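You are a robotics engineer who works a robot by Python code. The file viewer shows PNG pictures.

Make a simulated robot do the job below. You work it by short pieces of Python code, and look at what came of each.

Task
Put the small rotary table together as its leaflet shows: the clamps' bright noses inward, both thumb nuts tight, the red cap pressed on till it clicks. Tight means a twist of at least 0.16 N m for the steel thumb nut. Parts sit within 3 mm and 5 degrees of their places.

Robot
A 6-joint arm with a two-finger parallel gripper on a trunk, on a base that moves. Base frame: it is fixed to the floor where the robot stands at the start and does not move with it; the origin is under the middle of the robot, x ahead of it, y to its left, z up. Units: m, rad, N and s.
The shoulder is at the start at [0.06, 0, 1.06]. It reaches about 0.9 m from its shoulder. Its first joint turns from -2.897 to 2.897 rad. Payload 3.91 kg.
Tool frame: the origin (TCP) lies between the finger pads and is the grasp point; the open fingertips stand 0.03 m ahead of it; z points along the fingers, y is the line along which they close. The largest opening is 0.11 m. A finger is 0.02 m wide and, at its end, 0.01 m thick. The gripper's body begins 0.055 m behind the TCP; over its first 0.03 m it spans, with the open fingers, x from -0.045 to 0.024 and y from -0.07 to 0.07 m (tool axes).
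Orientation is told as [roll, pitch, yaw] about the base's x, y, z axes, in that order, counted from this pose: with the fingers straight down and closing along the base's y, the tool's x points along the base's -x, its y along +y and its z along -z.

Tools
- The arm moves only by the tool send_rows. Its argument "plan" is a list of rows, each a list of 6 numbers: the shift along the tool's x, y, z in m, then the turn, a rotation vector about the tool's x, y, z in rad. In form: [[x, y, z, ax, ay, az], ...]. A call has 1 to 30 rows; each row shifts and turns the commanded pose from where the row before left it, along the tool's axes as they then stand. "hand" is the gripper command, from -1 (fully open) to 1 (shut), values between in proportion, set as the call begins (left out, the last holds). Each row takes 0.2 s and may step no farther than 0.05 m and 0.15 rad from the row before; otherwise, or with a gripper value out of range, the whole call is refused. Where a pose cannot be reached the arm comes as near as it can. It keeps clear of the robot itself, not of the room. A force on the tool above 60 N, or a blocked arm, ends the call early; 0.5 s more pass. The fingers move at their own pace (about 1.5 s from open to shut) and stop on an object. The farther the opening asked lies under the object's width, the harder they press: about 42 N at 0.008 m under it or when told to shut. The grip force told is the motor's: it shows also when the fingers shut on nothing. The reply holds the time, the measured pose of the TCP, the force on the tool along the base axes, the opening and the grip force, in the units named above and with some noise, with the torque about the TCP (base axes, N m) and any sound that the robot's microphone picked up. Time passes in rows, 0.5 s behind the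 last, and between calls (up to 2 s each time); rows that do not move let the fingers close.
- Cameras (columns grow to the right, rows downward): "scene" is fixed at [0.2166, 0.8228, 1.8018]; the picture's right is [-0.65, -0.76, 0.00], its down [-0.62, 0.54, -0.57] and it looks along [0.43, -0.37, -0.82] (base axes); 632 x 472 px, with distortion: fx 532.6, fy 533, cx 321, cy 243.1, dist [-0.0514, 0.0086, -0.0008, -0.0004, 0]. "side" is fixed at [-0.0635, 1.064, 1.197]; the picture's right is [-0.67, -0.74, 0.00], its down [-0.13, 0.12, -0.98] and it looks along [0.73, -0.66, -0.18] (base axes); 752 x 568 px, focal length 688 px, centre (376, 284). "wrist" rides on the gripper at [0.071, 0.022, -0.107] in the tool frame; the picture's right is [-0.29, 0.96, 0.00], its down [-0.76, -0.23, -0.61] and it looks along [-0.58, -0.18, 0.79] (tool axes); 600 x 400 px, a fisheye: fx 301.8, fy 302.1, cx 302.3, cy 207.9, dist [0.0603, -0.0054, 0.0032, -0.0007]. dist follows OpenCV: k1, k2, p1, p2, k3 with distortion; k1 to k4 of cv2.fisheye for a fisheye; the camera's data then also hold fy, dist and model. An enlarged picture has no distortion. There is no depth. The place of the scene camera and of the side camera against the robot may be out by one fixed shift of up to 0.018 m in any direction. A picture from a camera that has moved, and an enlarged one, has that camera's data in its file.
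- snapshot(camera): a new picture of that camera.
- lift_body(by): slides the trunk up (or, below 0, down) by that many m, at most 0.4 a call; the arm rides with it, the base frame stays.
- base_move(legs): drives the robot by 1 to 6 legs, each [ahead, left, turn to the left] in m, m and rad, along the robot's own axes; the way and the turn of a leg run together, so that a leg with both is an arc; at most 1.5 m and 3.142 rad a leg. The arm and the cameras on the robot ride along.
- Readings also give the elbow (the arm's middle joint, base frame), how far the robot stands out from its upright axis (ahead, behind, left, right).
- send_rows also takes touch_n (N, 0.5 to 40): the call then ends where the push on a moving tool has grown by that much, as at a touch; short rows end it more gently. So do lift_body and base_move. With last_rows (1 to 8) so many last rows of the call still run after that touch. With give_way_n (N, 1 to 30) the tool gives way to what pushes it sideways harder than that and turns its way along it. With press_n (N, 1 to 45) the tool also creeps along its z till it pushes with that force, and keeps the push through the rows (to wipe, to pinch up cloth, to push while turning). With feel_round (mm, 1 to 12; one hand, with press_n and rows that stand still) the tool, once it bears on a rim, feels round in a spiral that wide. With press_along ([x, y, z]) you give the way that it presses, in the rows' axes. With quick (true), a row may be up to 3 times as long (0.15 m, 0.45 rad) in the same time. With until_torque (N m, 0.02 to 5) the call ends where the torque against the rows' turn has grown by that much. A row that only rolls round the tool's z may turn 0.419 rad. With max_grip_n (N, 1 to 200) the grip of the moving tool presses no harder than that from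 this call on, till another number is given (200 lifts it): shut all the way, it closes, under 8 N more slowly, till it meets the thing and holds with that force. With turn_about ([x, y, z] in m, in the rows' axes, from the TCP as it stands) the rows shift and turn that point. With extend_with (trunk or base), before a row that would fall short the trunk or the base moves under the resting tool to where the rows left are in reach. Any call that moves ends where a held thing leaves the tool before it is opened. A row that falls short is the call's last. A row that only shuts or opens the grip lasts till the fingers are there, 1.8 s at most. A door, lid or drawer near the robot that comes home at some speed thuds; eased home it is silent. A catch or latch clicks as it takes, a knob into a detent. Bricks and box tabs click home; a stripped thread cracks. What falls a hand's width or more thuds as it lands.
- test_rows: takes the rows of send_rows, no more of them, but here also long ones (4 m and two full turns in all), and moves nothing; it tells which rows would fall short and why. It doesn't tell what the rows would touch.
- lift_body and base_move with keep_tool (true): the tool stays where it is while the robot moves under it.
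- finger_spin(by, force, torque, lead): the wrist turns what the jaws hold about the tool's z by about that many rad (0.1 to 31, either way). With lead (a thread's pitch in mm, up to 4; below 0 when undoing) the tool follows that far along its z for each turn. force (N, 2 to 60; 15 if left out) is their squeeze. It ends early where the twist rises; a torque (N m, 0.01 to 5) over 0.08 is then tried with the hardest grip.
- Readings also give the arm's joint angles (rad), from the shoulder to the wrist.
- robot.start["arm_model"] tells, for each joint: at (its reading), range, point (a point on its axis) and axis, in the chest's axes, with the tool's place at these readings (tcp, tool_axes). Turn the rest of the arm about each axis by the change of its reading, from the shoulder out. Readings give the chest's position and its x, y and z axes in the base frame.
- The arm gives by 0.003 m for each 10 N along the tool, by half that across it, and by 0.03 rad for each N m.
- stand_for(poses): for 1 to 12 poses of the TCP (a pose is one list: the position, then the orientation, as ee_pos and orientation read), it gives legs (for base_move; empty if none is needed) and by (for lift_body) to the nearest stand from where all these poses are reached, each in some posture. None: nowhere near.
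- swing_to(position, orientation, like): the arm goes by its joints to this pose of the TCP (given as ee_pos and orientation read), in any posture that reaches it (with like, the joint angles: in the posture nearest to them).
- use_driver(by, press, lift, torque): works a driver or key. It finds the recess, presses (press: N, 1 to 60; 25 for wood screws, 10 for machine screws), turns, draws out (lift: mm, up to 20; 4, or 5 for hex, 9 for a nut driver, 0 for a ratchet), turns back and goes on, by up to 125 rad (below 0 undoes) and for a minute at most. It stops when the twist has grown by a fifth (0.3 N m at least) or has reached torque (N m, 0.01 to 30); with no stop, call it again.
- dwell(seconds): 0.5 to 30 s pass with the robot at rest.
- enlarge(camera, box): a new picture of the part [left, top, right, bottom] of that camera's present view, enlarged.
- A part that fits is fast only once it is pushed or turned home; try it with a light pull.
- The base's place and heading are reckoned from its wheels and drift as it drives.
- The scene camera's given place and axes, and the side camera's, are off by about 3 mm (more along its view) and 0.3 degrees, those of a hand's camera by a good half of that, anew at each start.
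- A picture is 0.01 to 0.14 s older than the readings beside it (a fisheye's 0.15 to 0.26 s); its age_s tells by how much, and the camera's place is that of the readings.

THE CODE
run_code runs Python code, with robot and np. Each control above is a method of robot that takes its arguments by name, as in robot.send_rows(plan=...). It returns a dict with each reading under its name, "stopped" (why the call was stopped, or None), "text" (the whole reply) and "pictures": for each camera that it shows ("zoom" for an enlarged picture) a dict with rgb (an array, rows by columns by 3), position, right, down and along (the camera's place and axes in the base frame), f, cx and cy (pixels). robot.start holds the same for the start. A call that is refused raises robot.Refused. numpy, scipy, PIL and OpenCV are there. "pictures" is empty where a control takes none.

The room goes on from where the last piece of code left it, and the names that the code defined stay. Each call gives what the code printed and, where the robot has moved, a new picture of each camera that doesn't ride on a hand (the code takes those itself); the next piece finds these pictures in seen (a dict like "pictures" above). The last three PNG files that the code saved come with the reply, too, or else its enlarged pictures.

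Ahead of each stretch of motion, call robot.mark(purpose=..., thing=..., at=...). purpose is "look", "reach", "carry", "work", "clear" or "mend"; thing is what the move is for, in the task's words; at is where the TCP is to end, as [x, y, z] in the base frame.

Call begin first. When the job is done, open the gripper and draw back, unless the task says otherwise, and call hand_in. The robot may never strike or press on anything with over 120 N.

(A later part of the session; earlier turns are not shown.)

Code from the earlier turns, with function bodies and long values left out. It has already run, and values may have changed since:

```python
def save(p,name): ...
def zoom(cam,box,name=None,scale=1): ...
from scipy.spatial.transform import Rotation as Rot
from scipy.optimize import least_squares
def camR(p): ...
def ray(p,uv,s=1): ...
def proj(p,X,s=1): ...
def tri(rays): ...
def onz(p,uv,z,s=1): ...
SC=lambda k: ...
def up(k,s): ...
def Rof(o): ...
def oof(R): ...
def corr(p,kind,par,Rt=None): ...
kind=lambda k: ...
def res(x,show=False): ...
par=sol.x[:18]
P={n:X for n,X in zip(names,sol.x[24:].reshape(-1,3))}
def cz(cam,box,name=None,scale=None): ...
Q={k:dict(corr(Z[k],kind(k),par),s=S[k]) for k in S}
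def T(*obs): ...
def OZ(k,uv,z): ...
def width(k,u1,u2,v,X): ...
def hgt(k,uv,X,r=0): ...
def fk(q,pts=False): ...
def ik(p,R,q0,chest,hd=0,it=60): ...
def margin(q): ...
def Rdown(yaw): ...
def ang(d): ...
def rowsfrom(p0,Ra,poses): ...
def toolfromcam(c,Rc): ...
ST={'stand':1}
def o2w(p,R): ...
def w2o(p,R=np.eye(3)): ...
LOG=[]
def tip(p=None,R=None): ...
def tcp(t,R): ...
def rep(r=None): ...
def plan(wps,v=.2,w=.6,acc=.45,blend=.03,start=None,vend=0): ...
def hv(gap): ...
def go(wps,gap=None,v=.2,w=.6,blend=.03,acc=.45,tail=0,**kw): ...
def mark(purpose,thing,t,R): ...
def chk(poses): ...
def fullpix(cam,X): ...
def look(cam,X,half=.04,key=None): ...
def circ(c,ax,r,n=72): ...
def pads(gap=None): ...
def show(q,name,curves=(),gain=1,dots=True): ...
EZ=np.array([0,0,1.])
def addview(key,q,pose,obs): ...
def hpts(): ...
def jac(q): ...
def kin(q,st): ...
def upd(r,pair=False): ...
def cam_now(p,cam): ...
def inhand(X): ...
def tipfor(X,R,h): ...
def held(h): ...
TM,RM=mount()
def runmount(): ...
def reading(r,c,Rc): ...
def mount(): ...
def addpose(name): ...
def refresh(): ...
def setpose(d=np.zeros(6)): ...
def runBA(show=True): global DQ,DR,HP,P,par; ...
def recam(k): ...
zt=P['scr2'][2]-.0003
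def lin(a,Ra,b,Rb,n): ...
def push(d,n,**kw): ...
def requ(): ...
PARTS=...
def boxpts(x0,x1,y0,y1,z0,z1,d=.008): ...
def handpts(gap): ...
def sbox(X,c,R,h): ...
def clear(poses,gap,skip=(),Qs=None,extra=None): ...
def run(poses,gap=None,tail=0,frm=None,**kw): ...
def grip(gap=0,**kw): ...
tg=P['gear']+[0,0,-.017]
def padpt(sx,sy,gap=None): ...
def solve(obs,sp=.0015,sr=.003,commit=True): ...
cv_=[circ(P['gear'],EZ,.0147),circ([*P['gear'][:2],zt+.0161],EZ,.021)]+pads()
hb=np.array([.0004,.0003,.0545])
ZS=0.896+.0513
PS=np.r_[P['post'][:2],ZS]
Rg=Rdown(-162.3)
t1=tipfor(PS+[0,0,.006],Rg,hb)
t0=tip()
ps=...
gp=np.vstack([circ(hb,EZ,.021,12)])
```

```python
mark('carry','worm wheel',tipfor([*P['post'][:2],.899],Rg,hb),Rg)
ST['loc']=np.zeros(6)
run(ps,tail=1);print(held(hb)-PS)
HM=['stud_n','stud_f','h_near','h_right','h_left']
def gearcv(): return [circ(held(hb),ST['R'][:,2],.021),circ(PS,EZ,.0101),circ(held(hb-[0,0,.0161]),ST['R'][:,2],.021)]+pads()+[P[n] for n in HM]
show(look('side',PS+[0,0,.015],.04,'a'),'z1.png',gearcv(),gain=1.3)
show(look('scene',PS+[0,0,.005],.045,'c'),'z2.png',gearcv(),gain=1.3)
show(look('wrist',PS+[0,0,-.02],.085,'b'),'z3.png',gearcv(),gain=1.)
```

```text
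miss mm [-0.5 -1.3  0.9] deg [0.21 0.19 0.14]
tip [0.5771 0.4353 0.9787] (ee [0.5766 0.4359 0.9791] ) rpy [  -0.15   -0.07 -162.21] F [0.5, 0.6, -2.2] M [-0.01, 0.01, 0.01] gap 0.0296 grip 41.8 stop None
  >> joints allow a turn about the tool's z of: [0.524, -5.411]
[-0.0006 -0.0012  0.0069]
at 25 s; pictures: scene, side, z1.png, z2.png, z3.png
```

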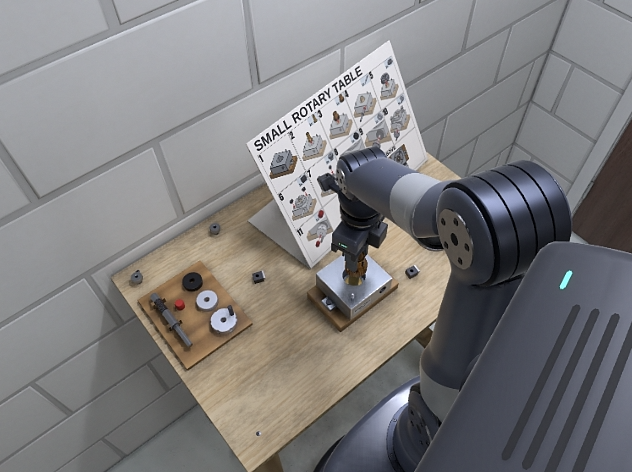

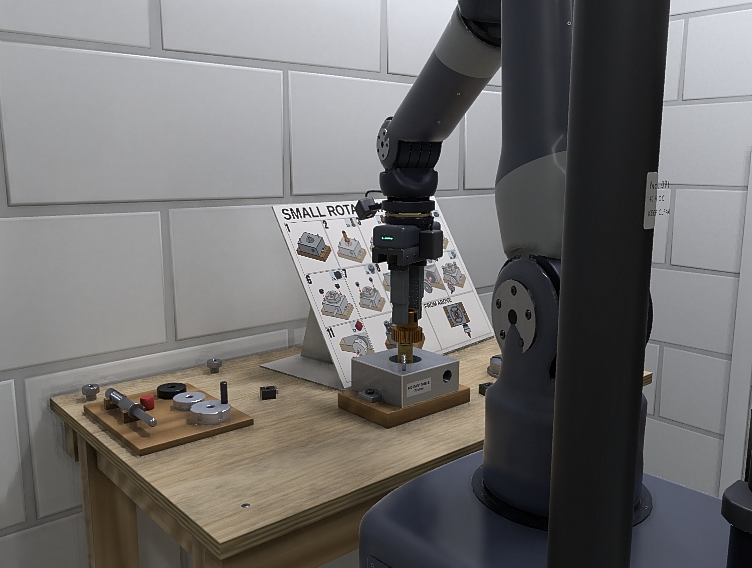

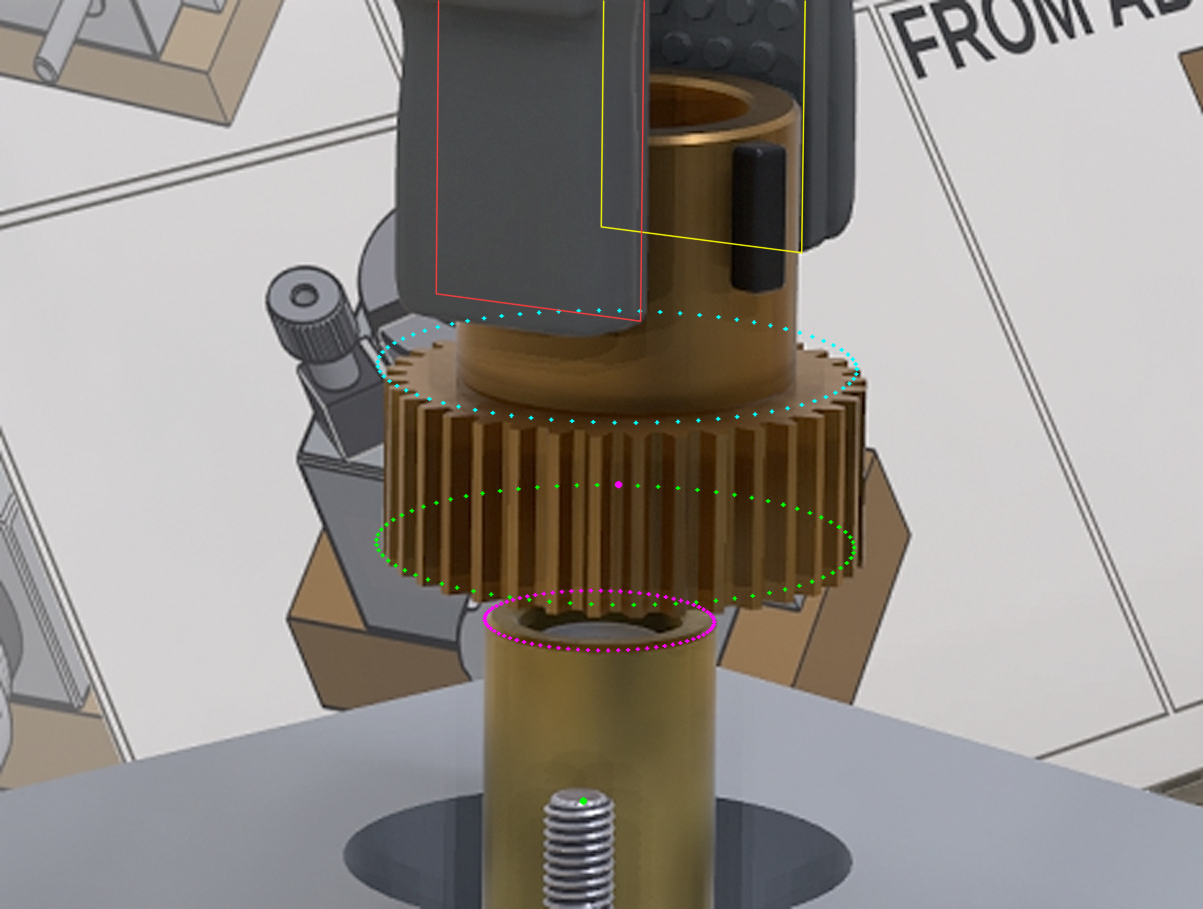

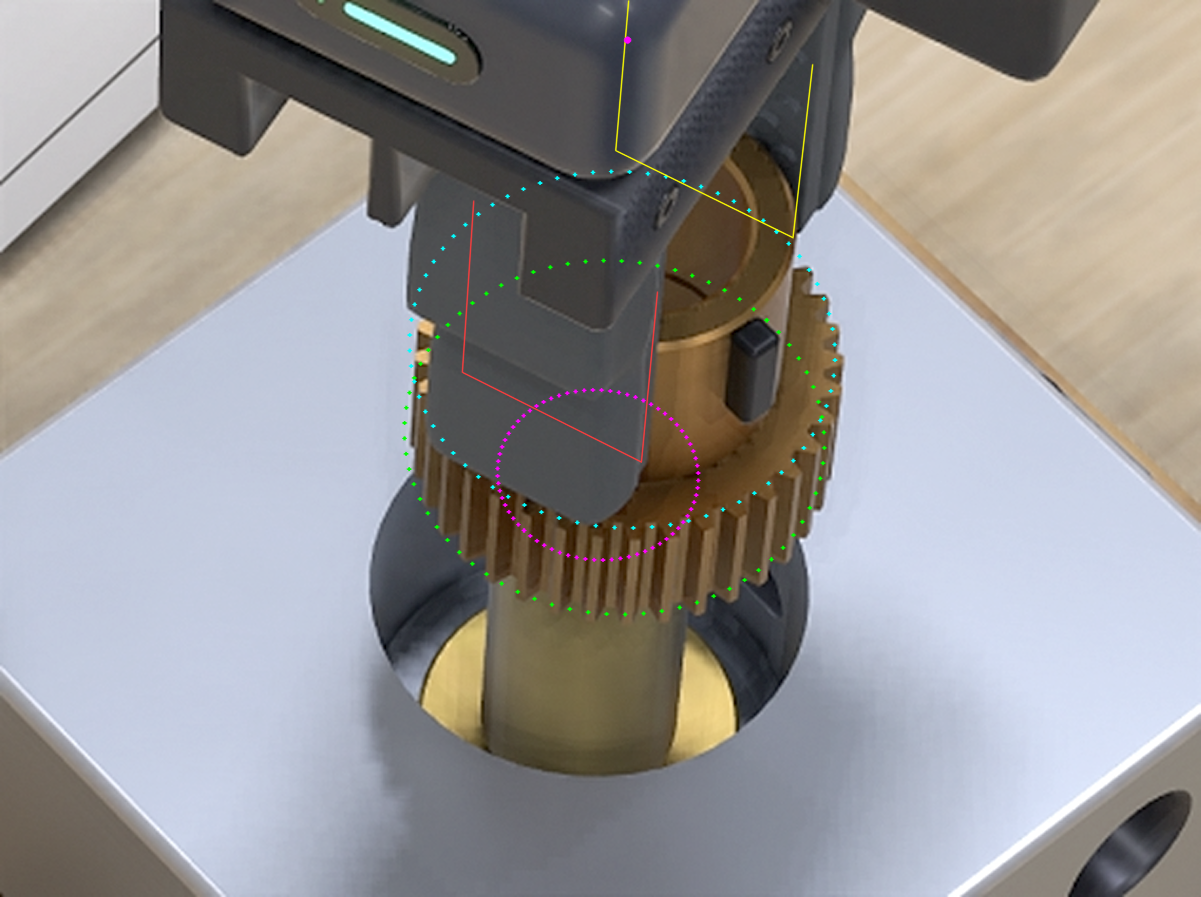

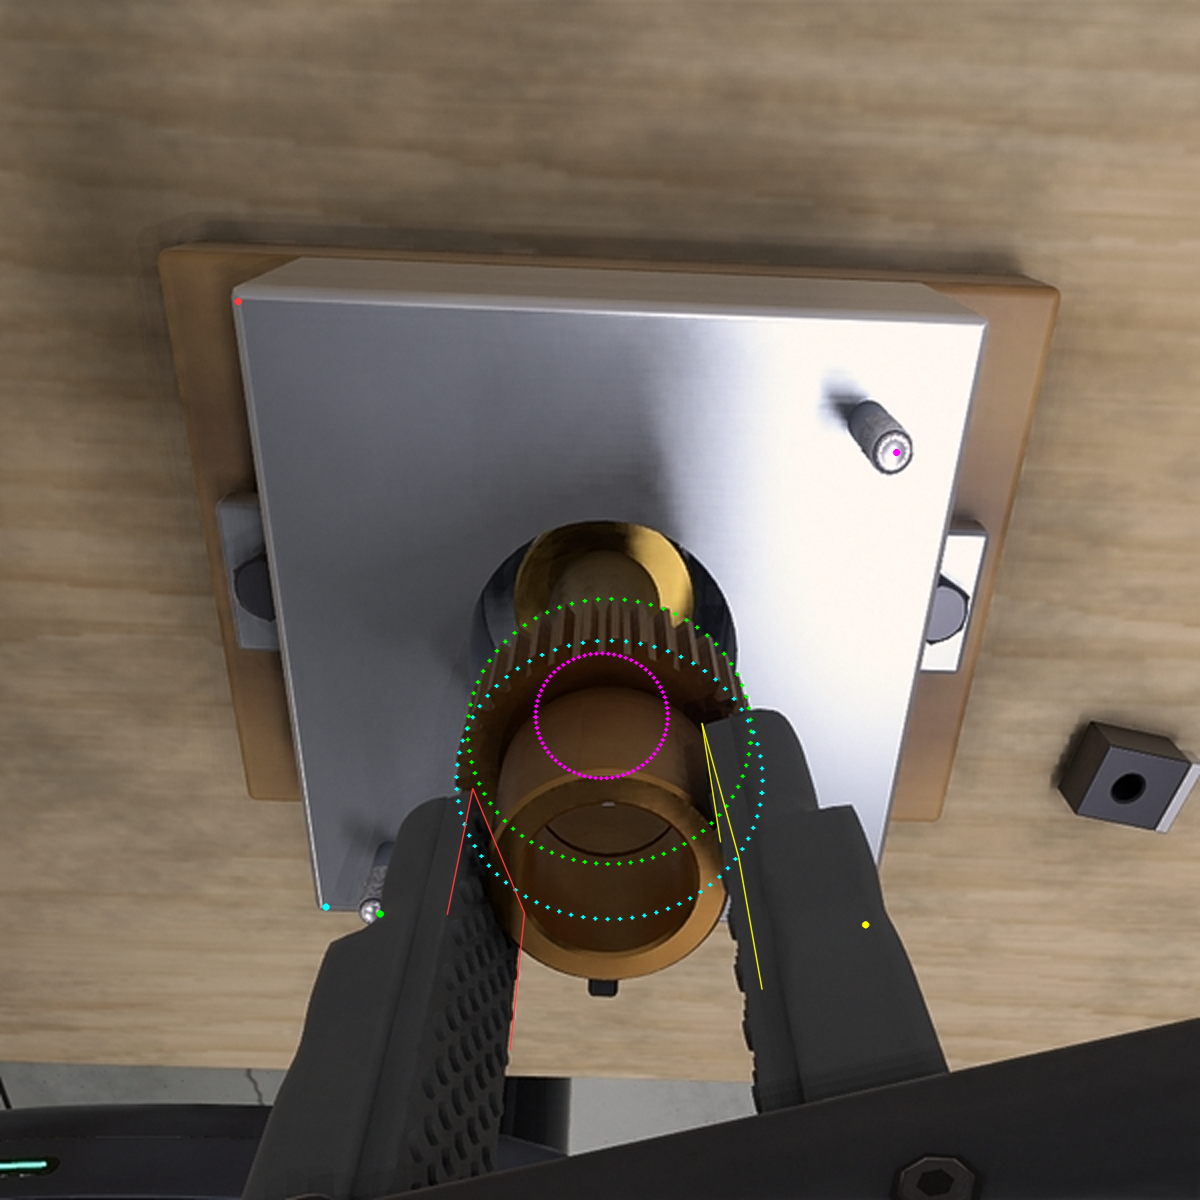

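```python
addpose('4');addview('w4_a',Q['b'],'4',dict(h_left=(235,297),stud_f=(893,453),h_near=(322,909),stud_n=(372,911),clampB=(1128,787),b_left_t=(161,256)))
FT_=None
solve([('a','H',hb-[0,0,.0161],(626,378)),('a','H',hb,(623,557)),('c','H',hb-[0,0,.0161],(628,349),3),('c','H',hb,(617,441),3),
 ('b','W',P['h_left'],(235,297)),('b','W',P['stud_f'],(893,453)),('b','W',P['h_near'],(322,909)),('b','W',P['stud_n'],(372,911),3),('b','W',P['clampB'],(1128,787))])
print(held(hb)-PS)
```

```text
d mm/mrad [-0.4 -0.7 -1.2  1.3  0.8  0.7] res [-0.7 -0.1 -0.2 -0.5  0.1  1.2  1.1 -0.2 -1.9  0.6  0.6 -1.  -0.5 -0.7  1.   1.3 -0.1  1. ] sd [0.2 0.2 0.1 2.5 2.8 2.1]
tip [0.5768 0.4346 0.9775] rpy [  -0.24   -0.09 -162.17] loc [-0.4 -0.7 -1.2 -0.1 -0.6 -0.3]
[-0.001  -0.0018  0.0057]
at 25 s; pictures: none, as the robot has not moved
```

```python
t1=tipfor(PS+[0,0,.0015],Rg,hb);t2=tipfor([*P['post'][:2],.8955],Rg,hb)
ps=lin(tip(),ST['R'],t1,Rg,2)+lin(t1,Rg,t1-[0,0,.006],Rg,3)+lin(t1-[0,0,.006],Rg,t2+[0,0,.007],Rg,8)+lin(t2+[0,0,.007],Rg,t2,Rg,4)
print(t2);run(ps,touch_n=7);print(held(hb)-P['post']+[0,0,P['post'][2]])
```

```text
[0.5777 0.4365 0.92  ]
miss mm [ 1.5  1.1 51.7] deg [0.21 0.22 0.12]
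tip [0.5792 0.4376 0.9717] (ee [0.5785 0.438  0.9713] ) rpy [  -0.09   -0.05 -162.26] F [-0.2, 0.2, -1.8] M [-0.04, 0.05, -0.04] gap 0.0296 grip 42.3 stop stopped in row 5: the force on the tool changed by as much as was asked; the commanded pose now lies on the row's line, as far along as the tool got
  >> joints allow a turn about the tool's z of: [0.349, -5.411]
  >> stopped in row 5: the force on the tool changed by as much as was asked; the commanded pose now lies on the row's line, as far along as the tool got
[0.0014 0.0012 0.9472]
at 27 s; pictures: scene, side
```

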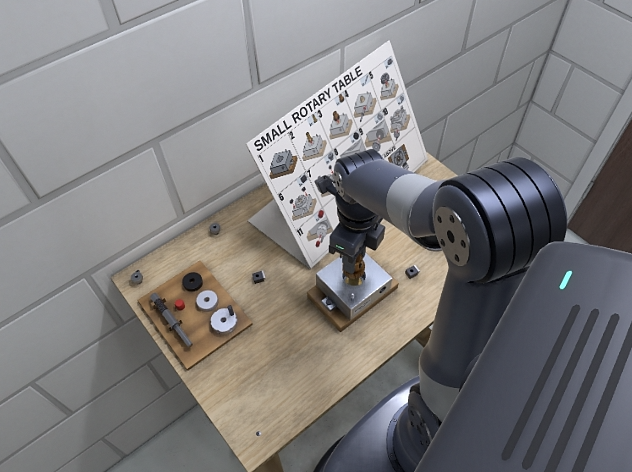

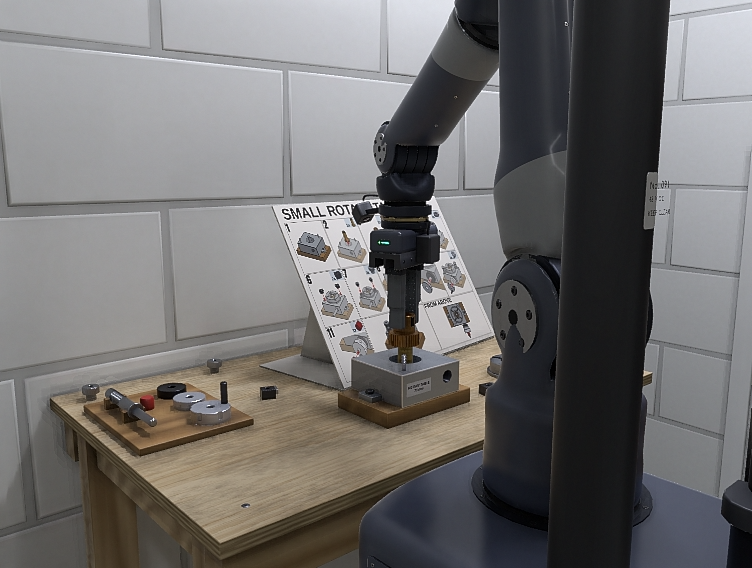

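```python
show(look('side',PS+[0,0,.010],.04,'a'),'z1.png',gearcv(),gain=1.3)
show(look('scene',PS+[0,0,.005],.045,'c'),'z2.png',gearcv(),gain=1.3)
print(ST['r']['text'])
```

```text
t: 26.6
ee_pos: [0.5822, 0.4385, 1.0028]
orientation: [-0.003, -0.001, -2.828]
wrist_force: [-0.2, 0.2, -1.8]
torque: [-0.04, 0.05, -0.04]
finger_gap: 0.0296
grasp_force: 42.3
joint angles: [0.316, 0.274, 0.0, 1.878, 0.002, 0.99, 2.51]
elbow: [0.3314, 0.5219, 1.418]
joints allow a turn about the tool's z of: [0.349, -5.411]
trunk travel left (down, up): [-0.5, 0.09]
robot x, y, heading: [0.206, 0.5417, 0.0]
stands out: [0.479, 0.296, 0.296, 0.296]
chest position: [0.2057, 0.541, 1.0594]
chest axes: [[1.0, 0.0006, -0.0004], [-0.0006, 1.0, -0.0002], [0.0004, 0.0002, 1.0]]
stopped in row 5: the force on the tool changed by as much as was asked; the commanded pose now lies on the row's line, as far along as the tool got
at 27 s; pictures: z1.png, z2.png
```

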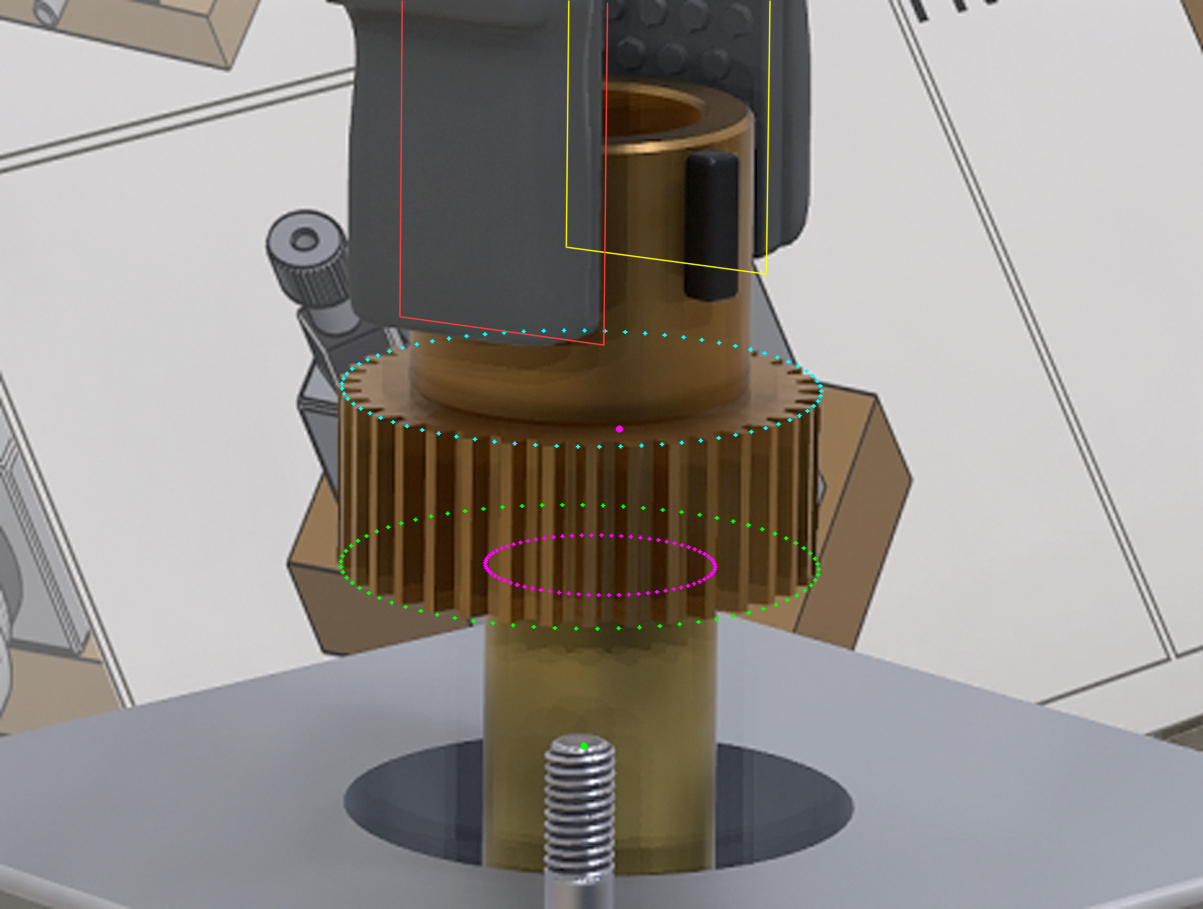

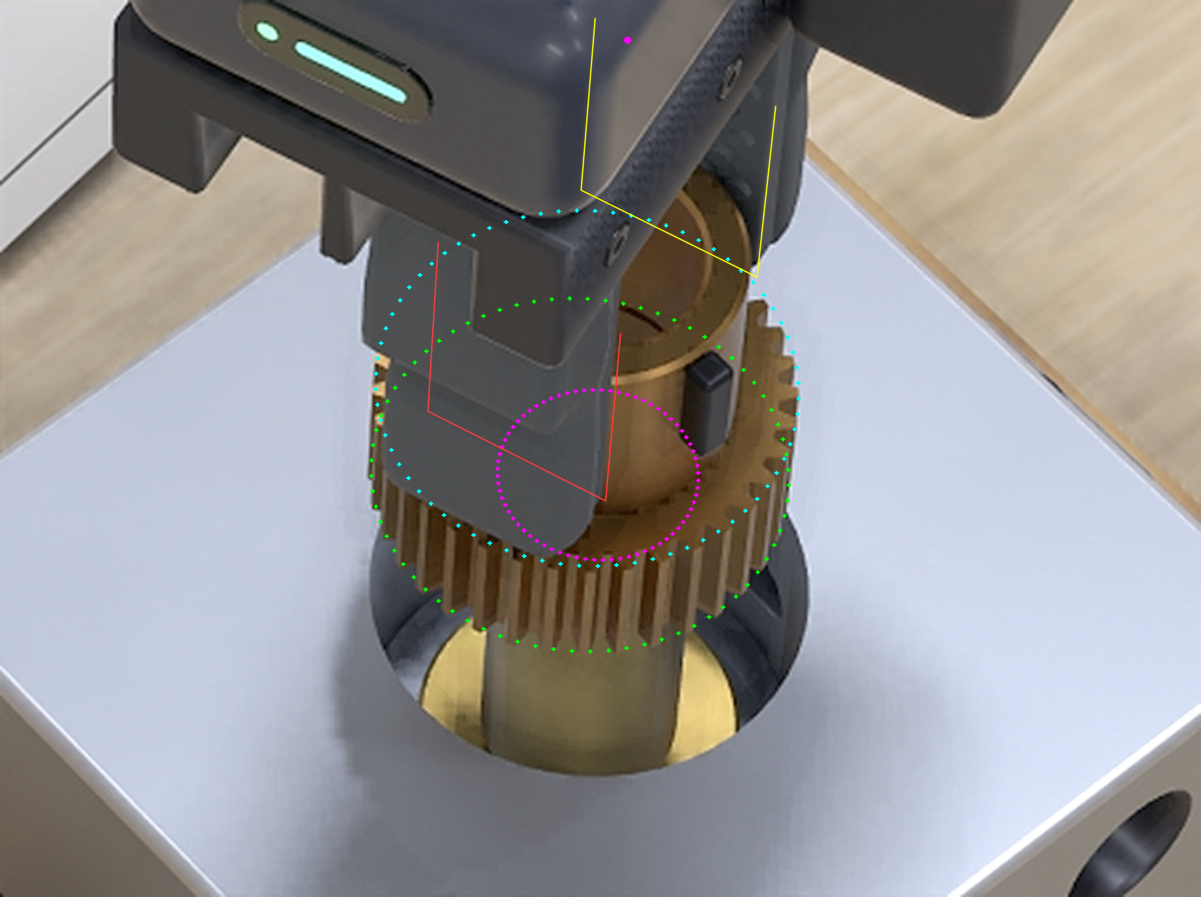

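```python
for r_,c,Rc in LOG:
    p,R=fk(np.array(r_['joint angles']));A=np.array(r_['chest axes']).T
    print(r_['t'],r_['chest position'],r_['robot x, y, heading'],A[:,2],'ee',r_['ee_pos'],'ee-fk',((np.array(r_['ee_pos'])-np.array(r_['chest position'])-A@p)*1e3).round(1),'rd-ee',((reading(r_,c,Rc)[0]-r_['ee_pos'])*1e3).round(1))
```

```text
3.4 [0.2036, 0.5421, 1.059] [0.206, 0.5418, 0.0] [0.     0.0006 1.    ] ee [0.5148, 0.7908, 1.1802] ee-fk [ 1.8  1.5 -0.1] rd-ee [-0.8 -0.6 -0.1]
6.4 [0.2041, 0.5422, 1.059] [0.206, 0.5417, 0.0] [0.0005 0.0008 1.    ] ee [0.5875, 0.7099, 0.9298] ee-fk [1.2 0.8 0.7] rd-ee [0.  0.4 0.2]
7.2 [0.2041, 0.5423, 1.059] [0.206, 0.5417, 0.0] [0.0005 0.0009 1.    ] ee [0.5838, 0.7106, 0.9254] ee-fk [0.7 1.1 1. ] rd-ee [ 0.2 -0.1 -0. ]
8.2 [0.2041, 0.5422, 1.059] [0.206, 0.5417, 0.0] [0.0005 0.0008 1.    ] ee [0.5824, 0.7112, 0.9255] ee-fk [0.1 1.4 1. ] rd-ee [ 0.3 -0.6 -0.1]
11.0 [0.204, 0.5416, 1.059] [0.206, 0.5417, 0.0] [0.0004 0.0002 1.    ] ee [0.5788, 0.4385, 1.0104] ee-fk [1.1 1.2 0.3] rd-ee [ 0.4 -0.3  0.5]
14.3 [0.2038, 0.5417, 1.0591] [0.206, 0.5417, 0.0] [0.0002 0.0004 1.    ] ee [0.5793, 0.4361, 0.9614] ee-fk [1.2 0.7 1.3] rd-ee [ 0.   0.4 -0.7]
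15.3 [0.204, 0.5417, 1.059] [0.206, 0.5417, 0.0] [0.0004 0.0004 1.    ] ee [0.5791, 0.4361, 0.9614] ee-fk [1.  0.8 1.5] rd-ee [-0.1 -0.1 -0.7]
16.0 [0.204, 0.5416, 1.059] [0.206, 0.5417, 0.0] [0.0004 0.0002 1.    ] ee [0.5783, 0.436, 0.9611] ee-fk [1.  0.9 1.7] rd-ee [ 0.4 -0.8  0.2]
18.9 [0.2064, 0.5414, 1.0592] [0.206, 0.5417, 0.0] [0.0011 0.0005 1.    ] ee [0.8093, 0.568, 0.9205] ee-fk [ 0.6  0.5 -0.4] rd-ee [-0.5  0.3  0.6]
19.6 [0.2065, 0.5414, 1.0592] [0.206, 0.5417, 0.0] [0.0011 0.0005 1.    ] ee [0.8071, 0.5674, 0.9146] ee-fk [-1.7  1.5 -0.6] rd-ee [0.6 0.7 0. ]
20.4 [0.2063, 0.5414, 1.0593] [0.206, 0.5417, 0.0] [0.001  0.0006 1.    ] ee [0.8069, 0.5673, 0.9149] ee-fk [-1.7  1.4 -0.4] rd-ee [ 0.7 -0.6  0. ]
25.1 [0.2057, 0.541, 1.0594] [0.206, 0.5417, 0.0] [0.0004 0.0002 1.    ] ee [0.58, 0.4359, 1.0097] ee-fk [-1.1  2.6  0.6] rd-ee [ 0.5 -0.6 -0.5]
26.6 [0.2057, 0.541, 1.0594] [0.206, 0.5417, 0.0] [0.0004 0.0002 1.    ] ee [0.5822, 0.4385, 1.0028] ee-fk [-0.8  1.6 -0.6] rd-ee [ 0.6 -0.2  0.4]
at 27 s; pictures: none, as the robot has not moved
```

```python
d=np.array([-.0013,-.0013,0]);t1=tip()+d;t2=np.r_[t1[:2],.9200]
ps=lin(tip(),ST['R'],t1,Rg,2)+lin(t1,Rg,t1-[0,0,.0045],Rg,3)+lin(t1-[0,0,.0045],Rg,t2+[0,0,.007],Rg,8)+lin(t2+[0,0,.007],Rg,t2,Rg,4)
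run(ps,touch_n=7);print(held(hb)-P['post']+[0,0,P['post'][2]])
```

```text
miss mm [-0.8 -0.7  4.9] deg [-0.16 -0.28  0.13]
tip [0.5771 0.4357 0.9249] (ee [0.5772 0.4352 0.9249] ) rpy [   0.08    0.08 -162.26] F [2.1, -1.3, -2.0] M [0.0, -0.05, 0.0] gap 0.0296 grip 41.8 stop stopped in row 17: the force on the tool changed by as much as was asked; the commanded pose now lies on the row's line, as far along as the tool got
  >> joints allow a turn about the tool's z of: [0.349, -5.411]
  >> stopped in row 17: the force on the tool changed by as much as was asked; the commanded pose now lies on the row's line, as far along as the tool got
[-0.0006 -0.0009  0.9004]
at 31 s; pictures: scene, side
```

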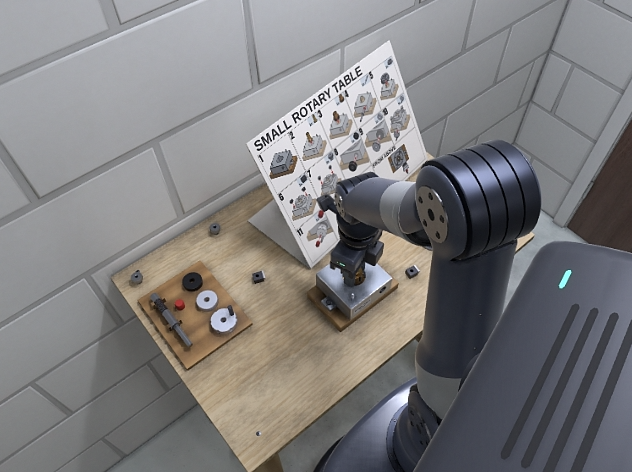

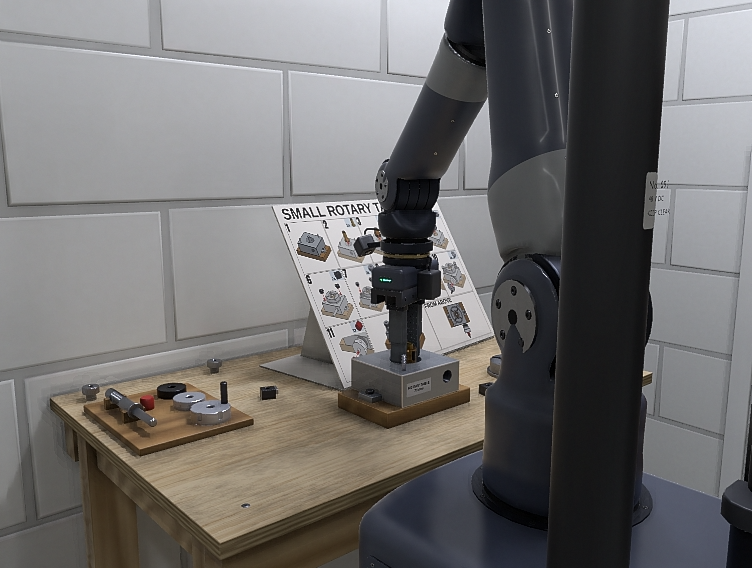

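```python
SE=T(('sc_shaft',(803,771)),('sd_shaft',(917,663)))[0];SCo=T(('sc_shaft',(614,523)),('sd_shaft',(682,502)))[0];SF=T(('sc_shaft',(331,143)),('sd_shaft',(342,271)))[0]
su=(SF-SE)/np.linalg.norm(SF-SE);print(SE,SCo,SF,su,ang(su),np.linalg.norm(SCo-SE),np.linalg.norm(SF-SE))
PARTS['post']=(PS,.0101);PARTS['hub']=(np.r_[PS[:2],.941],.018)
t0=tip();mark('clear','worm wheel',t0+[0,0,.045],ST['R'])
grip(.040)
Rg=Rdown(-.9);tg=SCo-su*.015+[0,0,-.008];t0=tip()
ps=plan([(t0+[0,0,.05],Rdown(-160)),([.66,.66,.985],Rdown(-45)),(tg+[0,0,.06],Rdown(-3)),(tg+[0,0,.008],Rg)],blend=.03,w=.72)
clear(ps,.04,skip=('housing',))
```

```text
[0.6822 0.7509 0.8848] [0.7344 0.7503 0.885 ] [0.819  0.749  0.8851] [ 0.9999 -0.0134  0.0022] -0.7681803633384864 0.052214137368481524 0.13681980655416634
miss mm [-0.7  0.1  0.8] deg [-0.05 -0.23  0.02]
tip [0.5767 0.4357 0.9254] (ee [0.5764 0.436  0.9259] ) rpy [   0.12    0.15 -162.25] F [1.1, -1.0, 1.6] M [-0.01, 0.0, -0.01] gap 0.0406 grip 0.1 stop None
  >> mean force: [1.44, -0.81, 0.36]
  >> joints allow a turn about the tool's z of: [0.349, -5.411]
rows 24 ik err 0.0 margin 0.5 max dq 0.12 q end [-0.44  0.8   0.    1.37 -0.    0.97  0.45]
{'hub': (np.float64(1.9), 0), 'post': (np.float64(9.8), 0), 'tray': (np.float64(16.2), 23), 'stud_n': (np.float64(17.7), 0), 'stud_f': (np.float64(20.6), 0), 'bench': (np.float64(25.1), 23), 'wheel': (np.float64(26.7), 23), 'dial': (np.float64(29.3), 23), 'cap': (np.float64(35.4), 23)}
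at 31 s; pictures: scene, side
```

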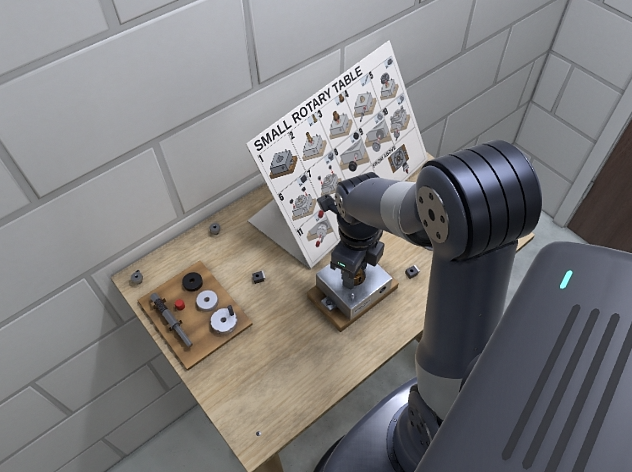

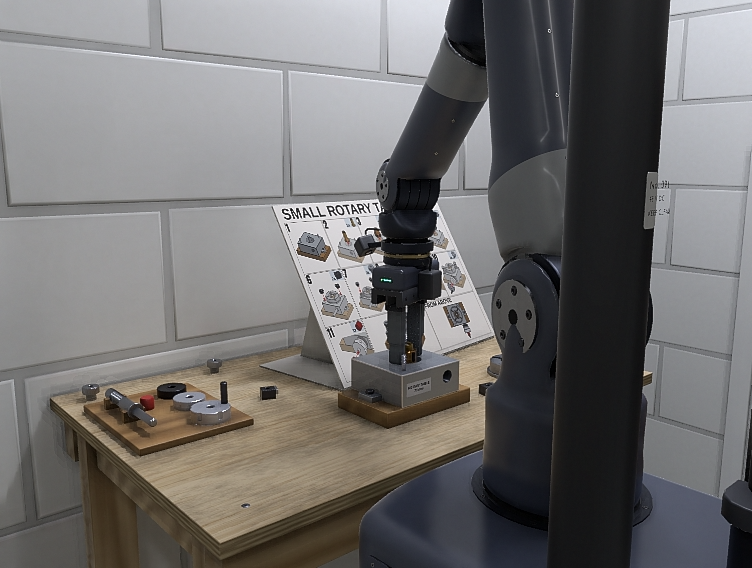

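```python
ST['loc']=np.zeros(6)
mark('reach','worm shaft',tg,Rg)
ps=plan([(t0+[0,0,.05],Rdown(-160)),([.66,.66,.985],Rdown(-45)),(tg+[0,0,.06],Rdown(-3)),(tg+[0,0,.008],Rg)],blend=.03,w=.72,acc=.3)
run(ps,tail=2);print(tg)
cv_=[circ(SE,su,.005),circ(SCo,su,.0105)]+pads()+[P['cap'],P['dial'],P['wheel'],P['tray_n']]
show(look('side',SCo+[-.02,0,.005],.04,'a'),'z1.png',cv_,gain=1.3)
show(look('wrist',SCo+[-.025,-.015,0],.07,'b'),'z2.png',cv_,gain=1.3)
show(look('side',PS+[0,0,-.012],.03,'c'),'z3.png',[circ(np.r_[PS[:2],.9395],EZ,.0147),circ(PS,EZ,.0101)],gain=1.3)
```

```text
miss mm [1.8 0.1 1.7] deg [-0.36  0.13 -0.28]
tip [0.7212 0.7505 0.8867] (ee [0.7214 0.7505 0.8868] ) rpy [-0.21  0.07 -1.07] F [-0.2, 0.6, -0.2] M [0.0, -0.02, 0.0] gap 0.0407 grip 0.0 stop None
  >> mean force: [0.31, 0.17, -0.16]
  >> joints allow a turn about the tool's z of: [2.443, -3.316]
[0.7194 0.7505 0.877 ]
at 37 s; pictures: scene, side, z1.png, z2.png, z3.png
```

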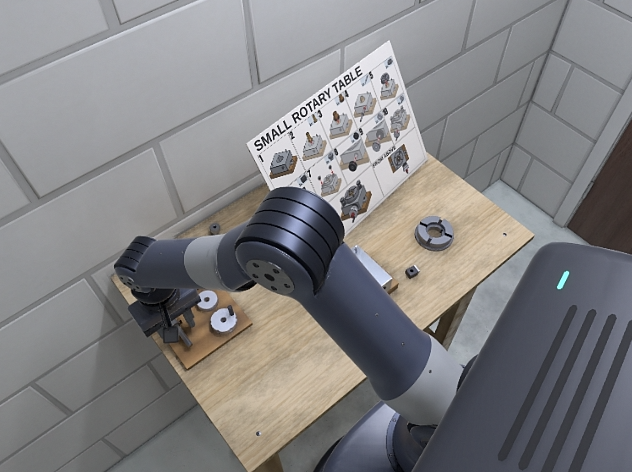

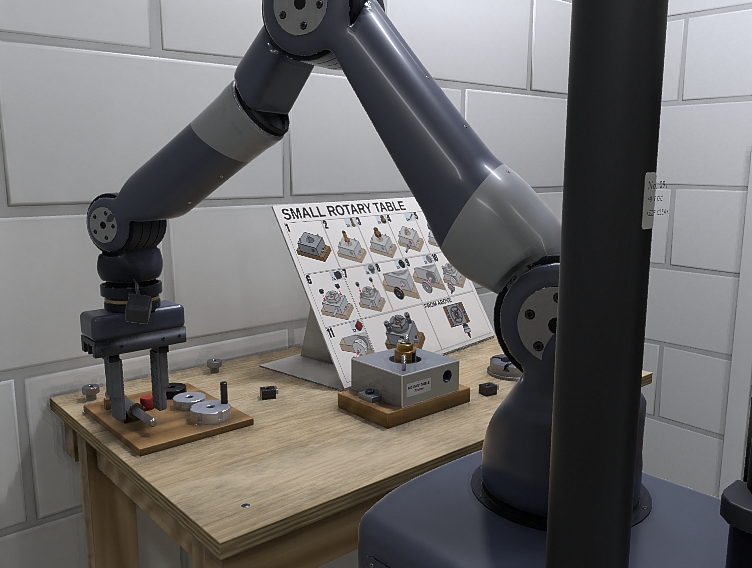

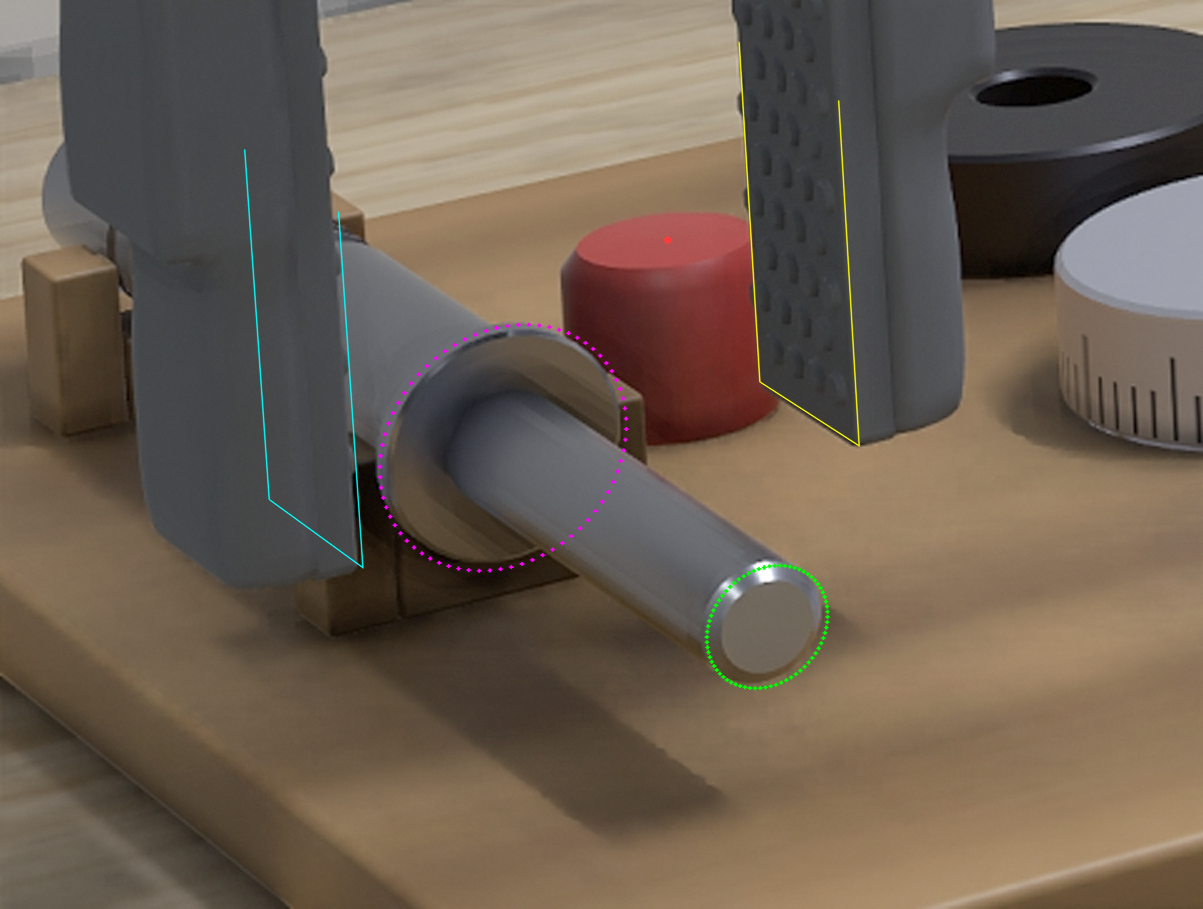

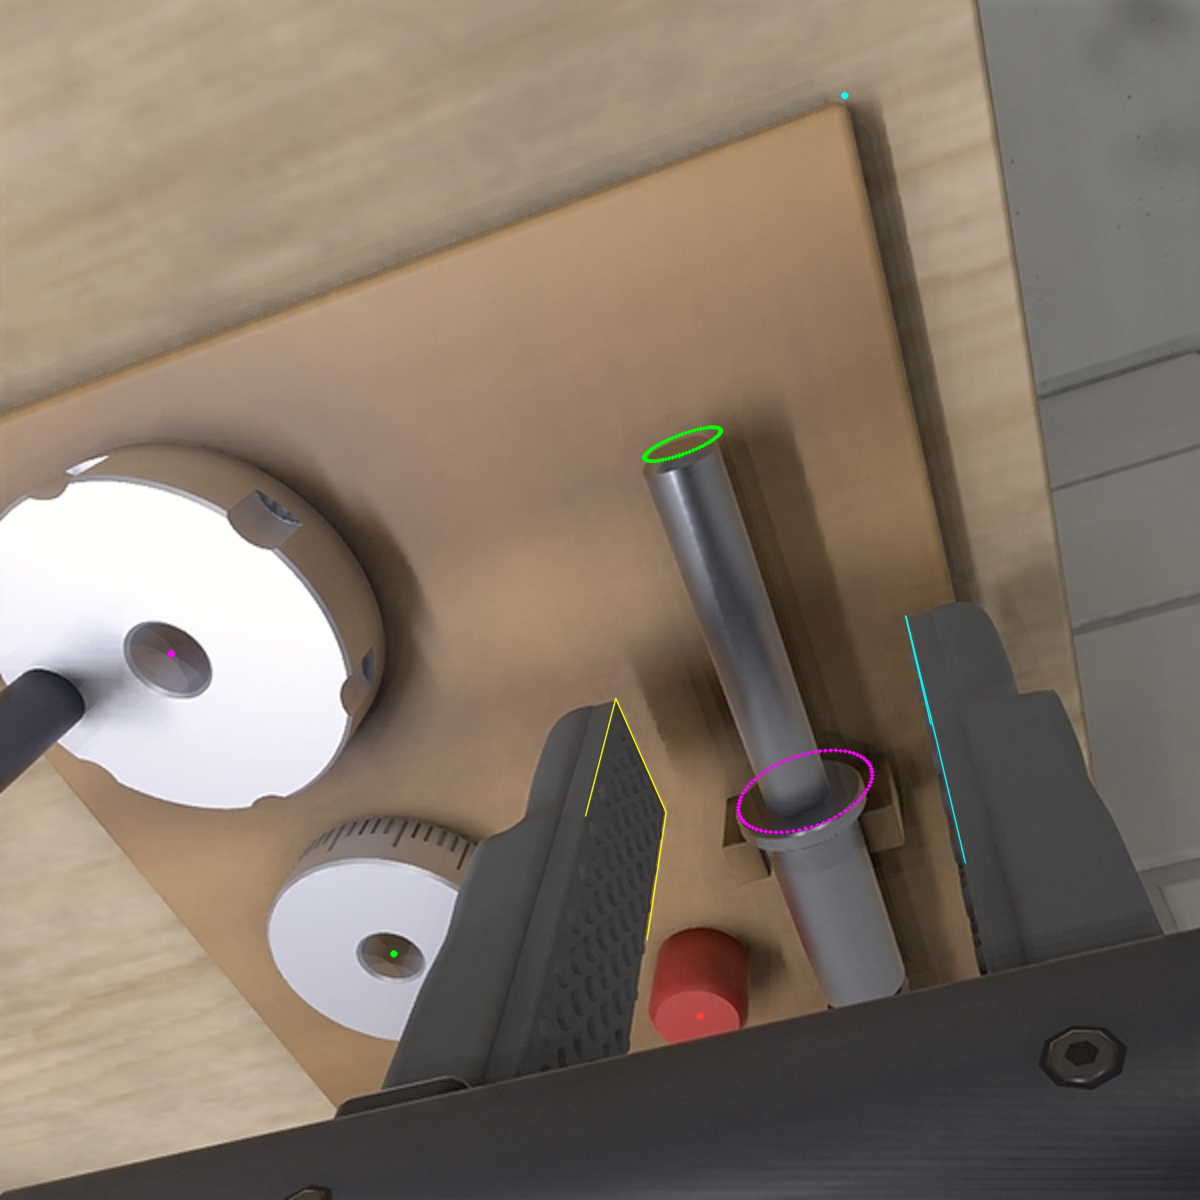

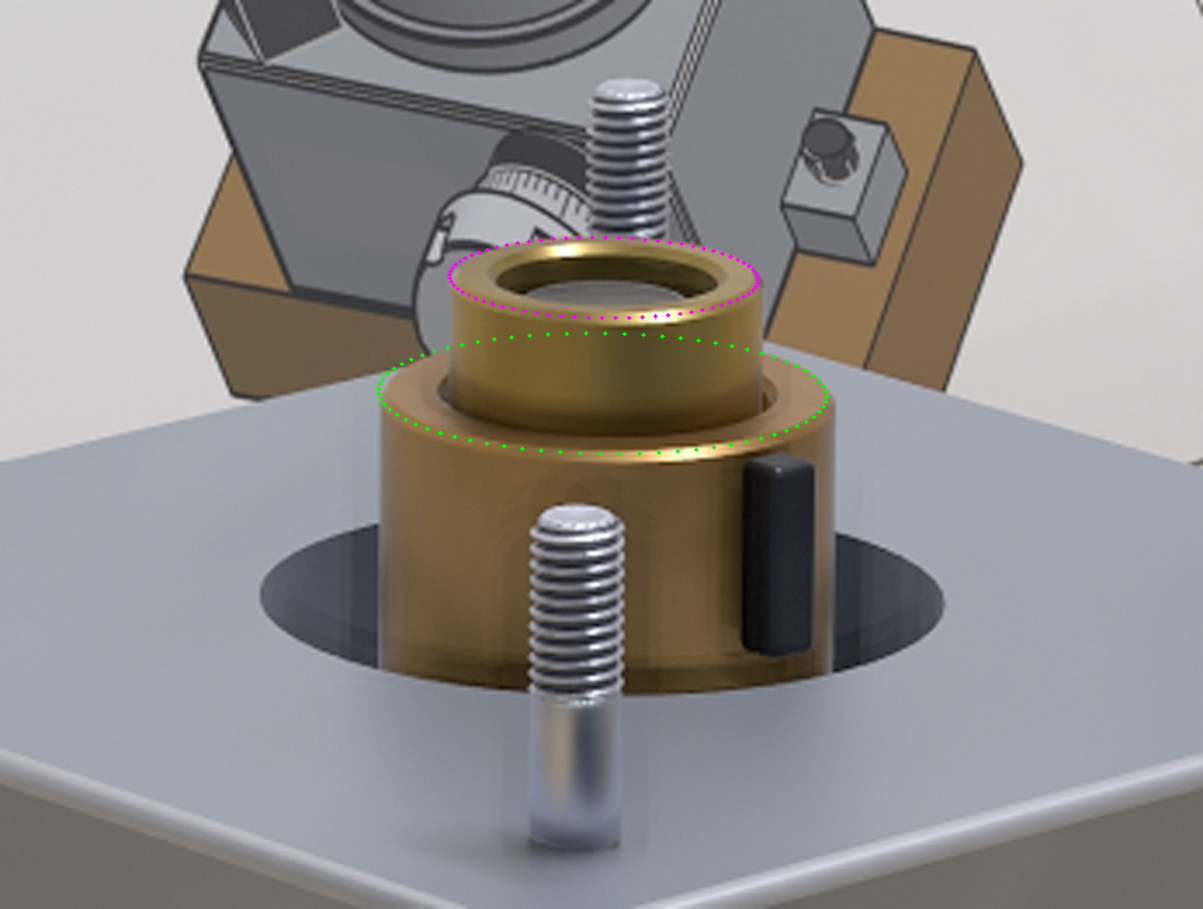

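```python
solve([('b','W',P['wheel'],(168,660)),('b','W',P['dial'],(391,956)),('b','W',P['cap'],(697,1019),3),('b','W',SE,(680,452),3),('b','W',SCo,(802,795),3),('a','H',padpt(1,-1),(860,445)),('a','H',padpt(-1,-1),(761,382)),('a','H',padpt(1,1),(360,568),4)])
go([(tg,Rg)],v=.05,tail=1)
grip(0)
print(inhand(SE),inhand(SCo),inhand(SF))
cv_=[circ(SE,su,.005),circ(SCo,su,.0105)]+pads()+[P['cap'],P['dial'],P['wheel'],P['tray_n']]
show(look('wrist',SCo+[-.025,-.01,0],.06,'b'),'z2.png',cv_,gain=1.3)
```

```text
d mm/mrad [-0.9  0.4  0.3  1.3 -0.5  0.9] res [ 2.4 -0.5  1.5  0.3  0.7 -0.2  0.6 -0.3  0.3 -0.4 -1.1  0.5 -0.9  0.3  0.3 -0.1] sd [0.3 0.2 0.2 3.  2.9 2.6]
tip [0.7202 0.751  0.887 ] rpy [-0.14  0.05 -1.02] loc [-0.9  0.4  0.3  3.7 -1.4  2.8]
miss mm [ 2.5 -0.2 -1.8] deg [-0.2   0.1  -0.27]
tip [0.721  0.7504 0.8759] (ee [0.7224 0.7498 0.8763] ) rpy [-0.07  0.04 -0.99] F [0.3, 1.1, -0.8] M [0.04, 0.0, -0.04] gap 0.0407 grip 0.0 stop None
  >> joints allow a turn about the tool's z of: [2.443, -3.316]
miss mm [ 0.9 -0.5 -0. ] deg [ 0.14 -0.22 -0.14]
tip [0.7216 0.75   0.8758] (ee [0.722  0.7495 0.8764] ) rpy [-0.02 -0.04 -1.05] F [-0.2, 0.6, 0.5] M [-0.01, -0.01, -0.01] gap 0.009 grip 42.6 stop None
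  >> mean force: [-0.11, -0.01, -0.38]
  >> joints allow a turn about the tool's z of: [2.443, -3.316]
[0.0394 0.0001 0.021 ] [-0.0128  0.0005  0.0208] [-0.0974  0.0008  0.0208]
at 38 s; pictures: scene, side, z2.png
```

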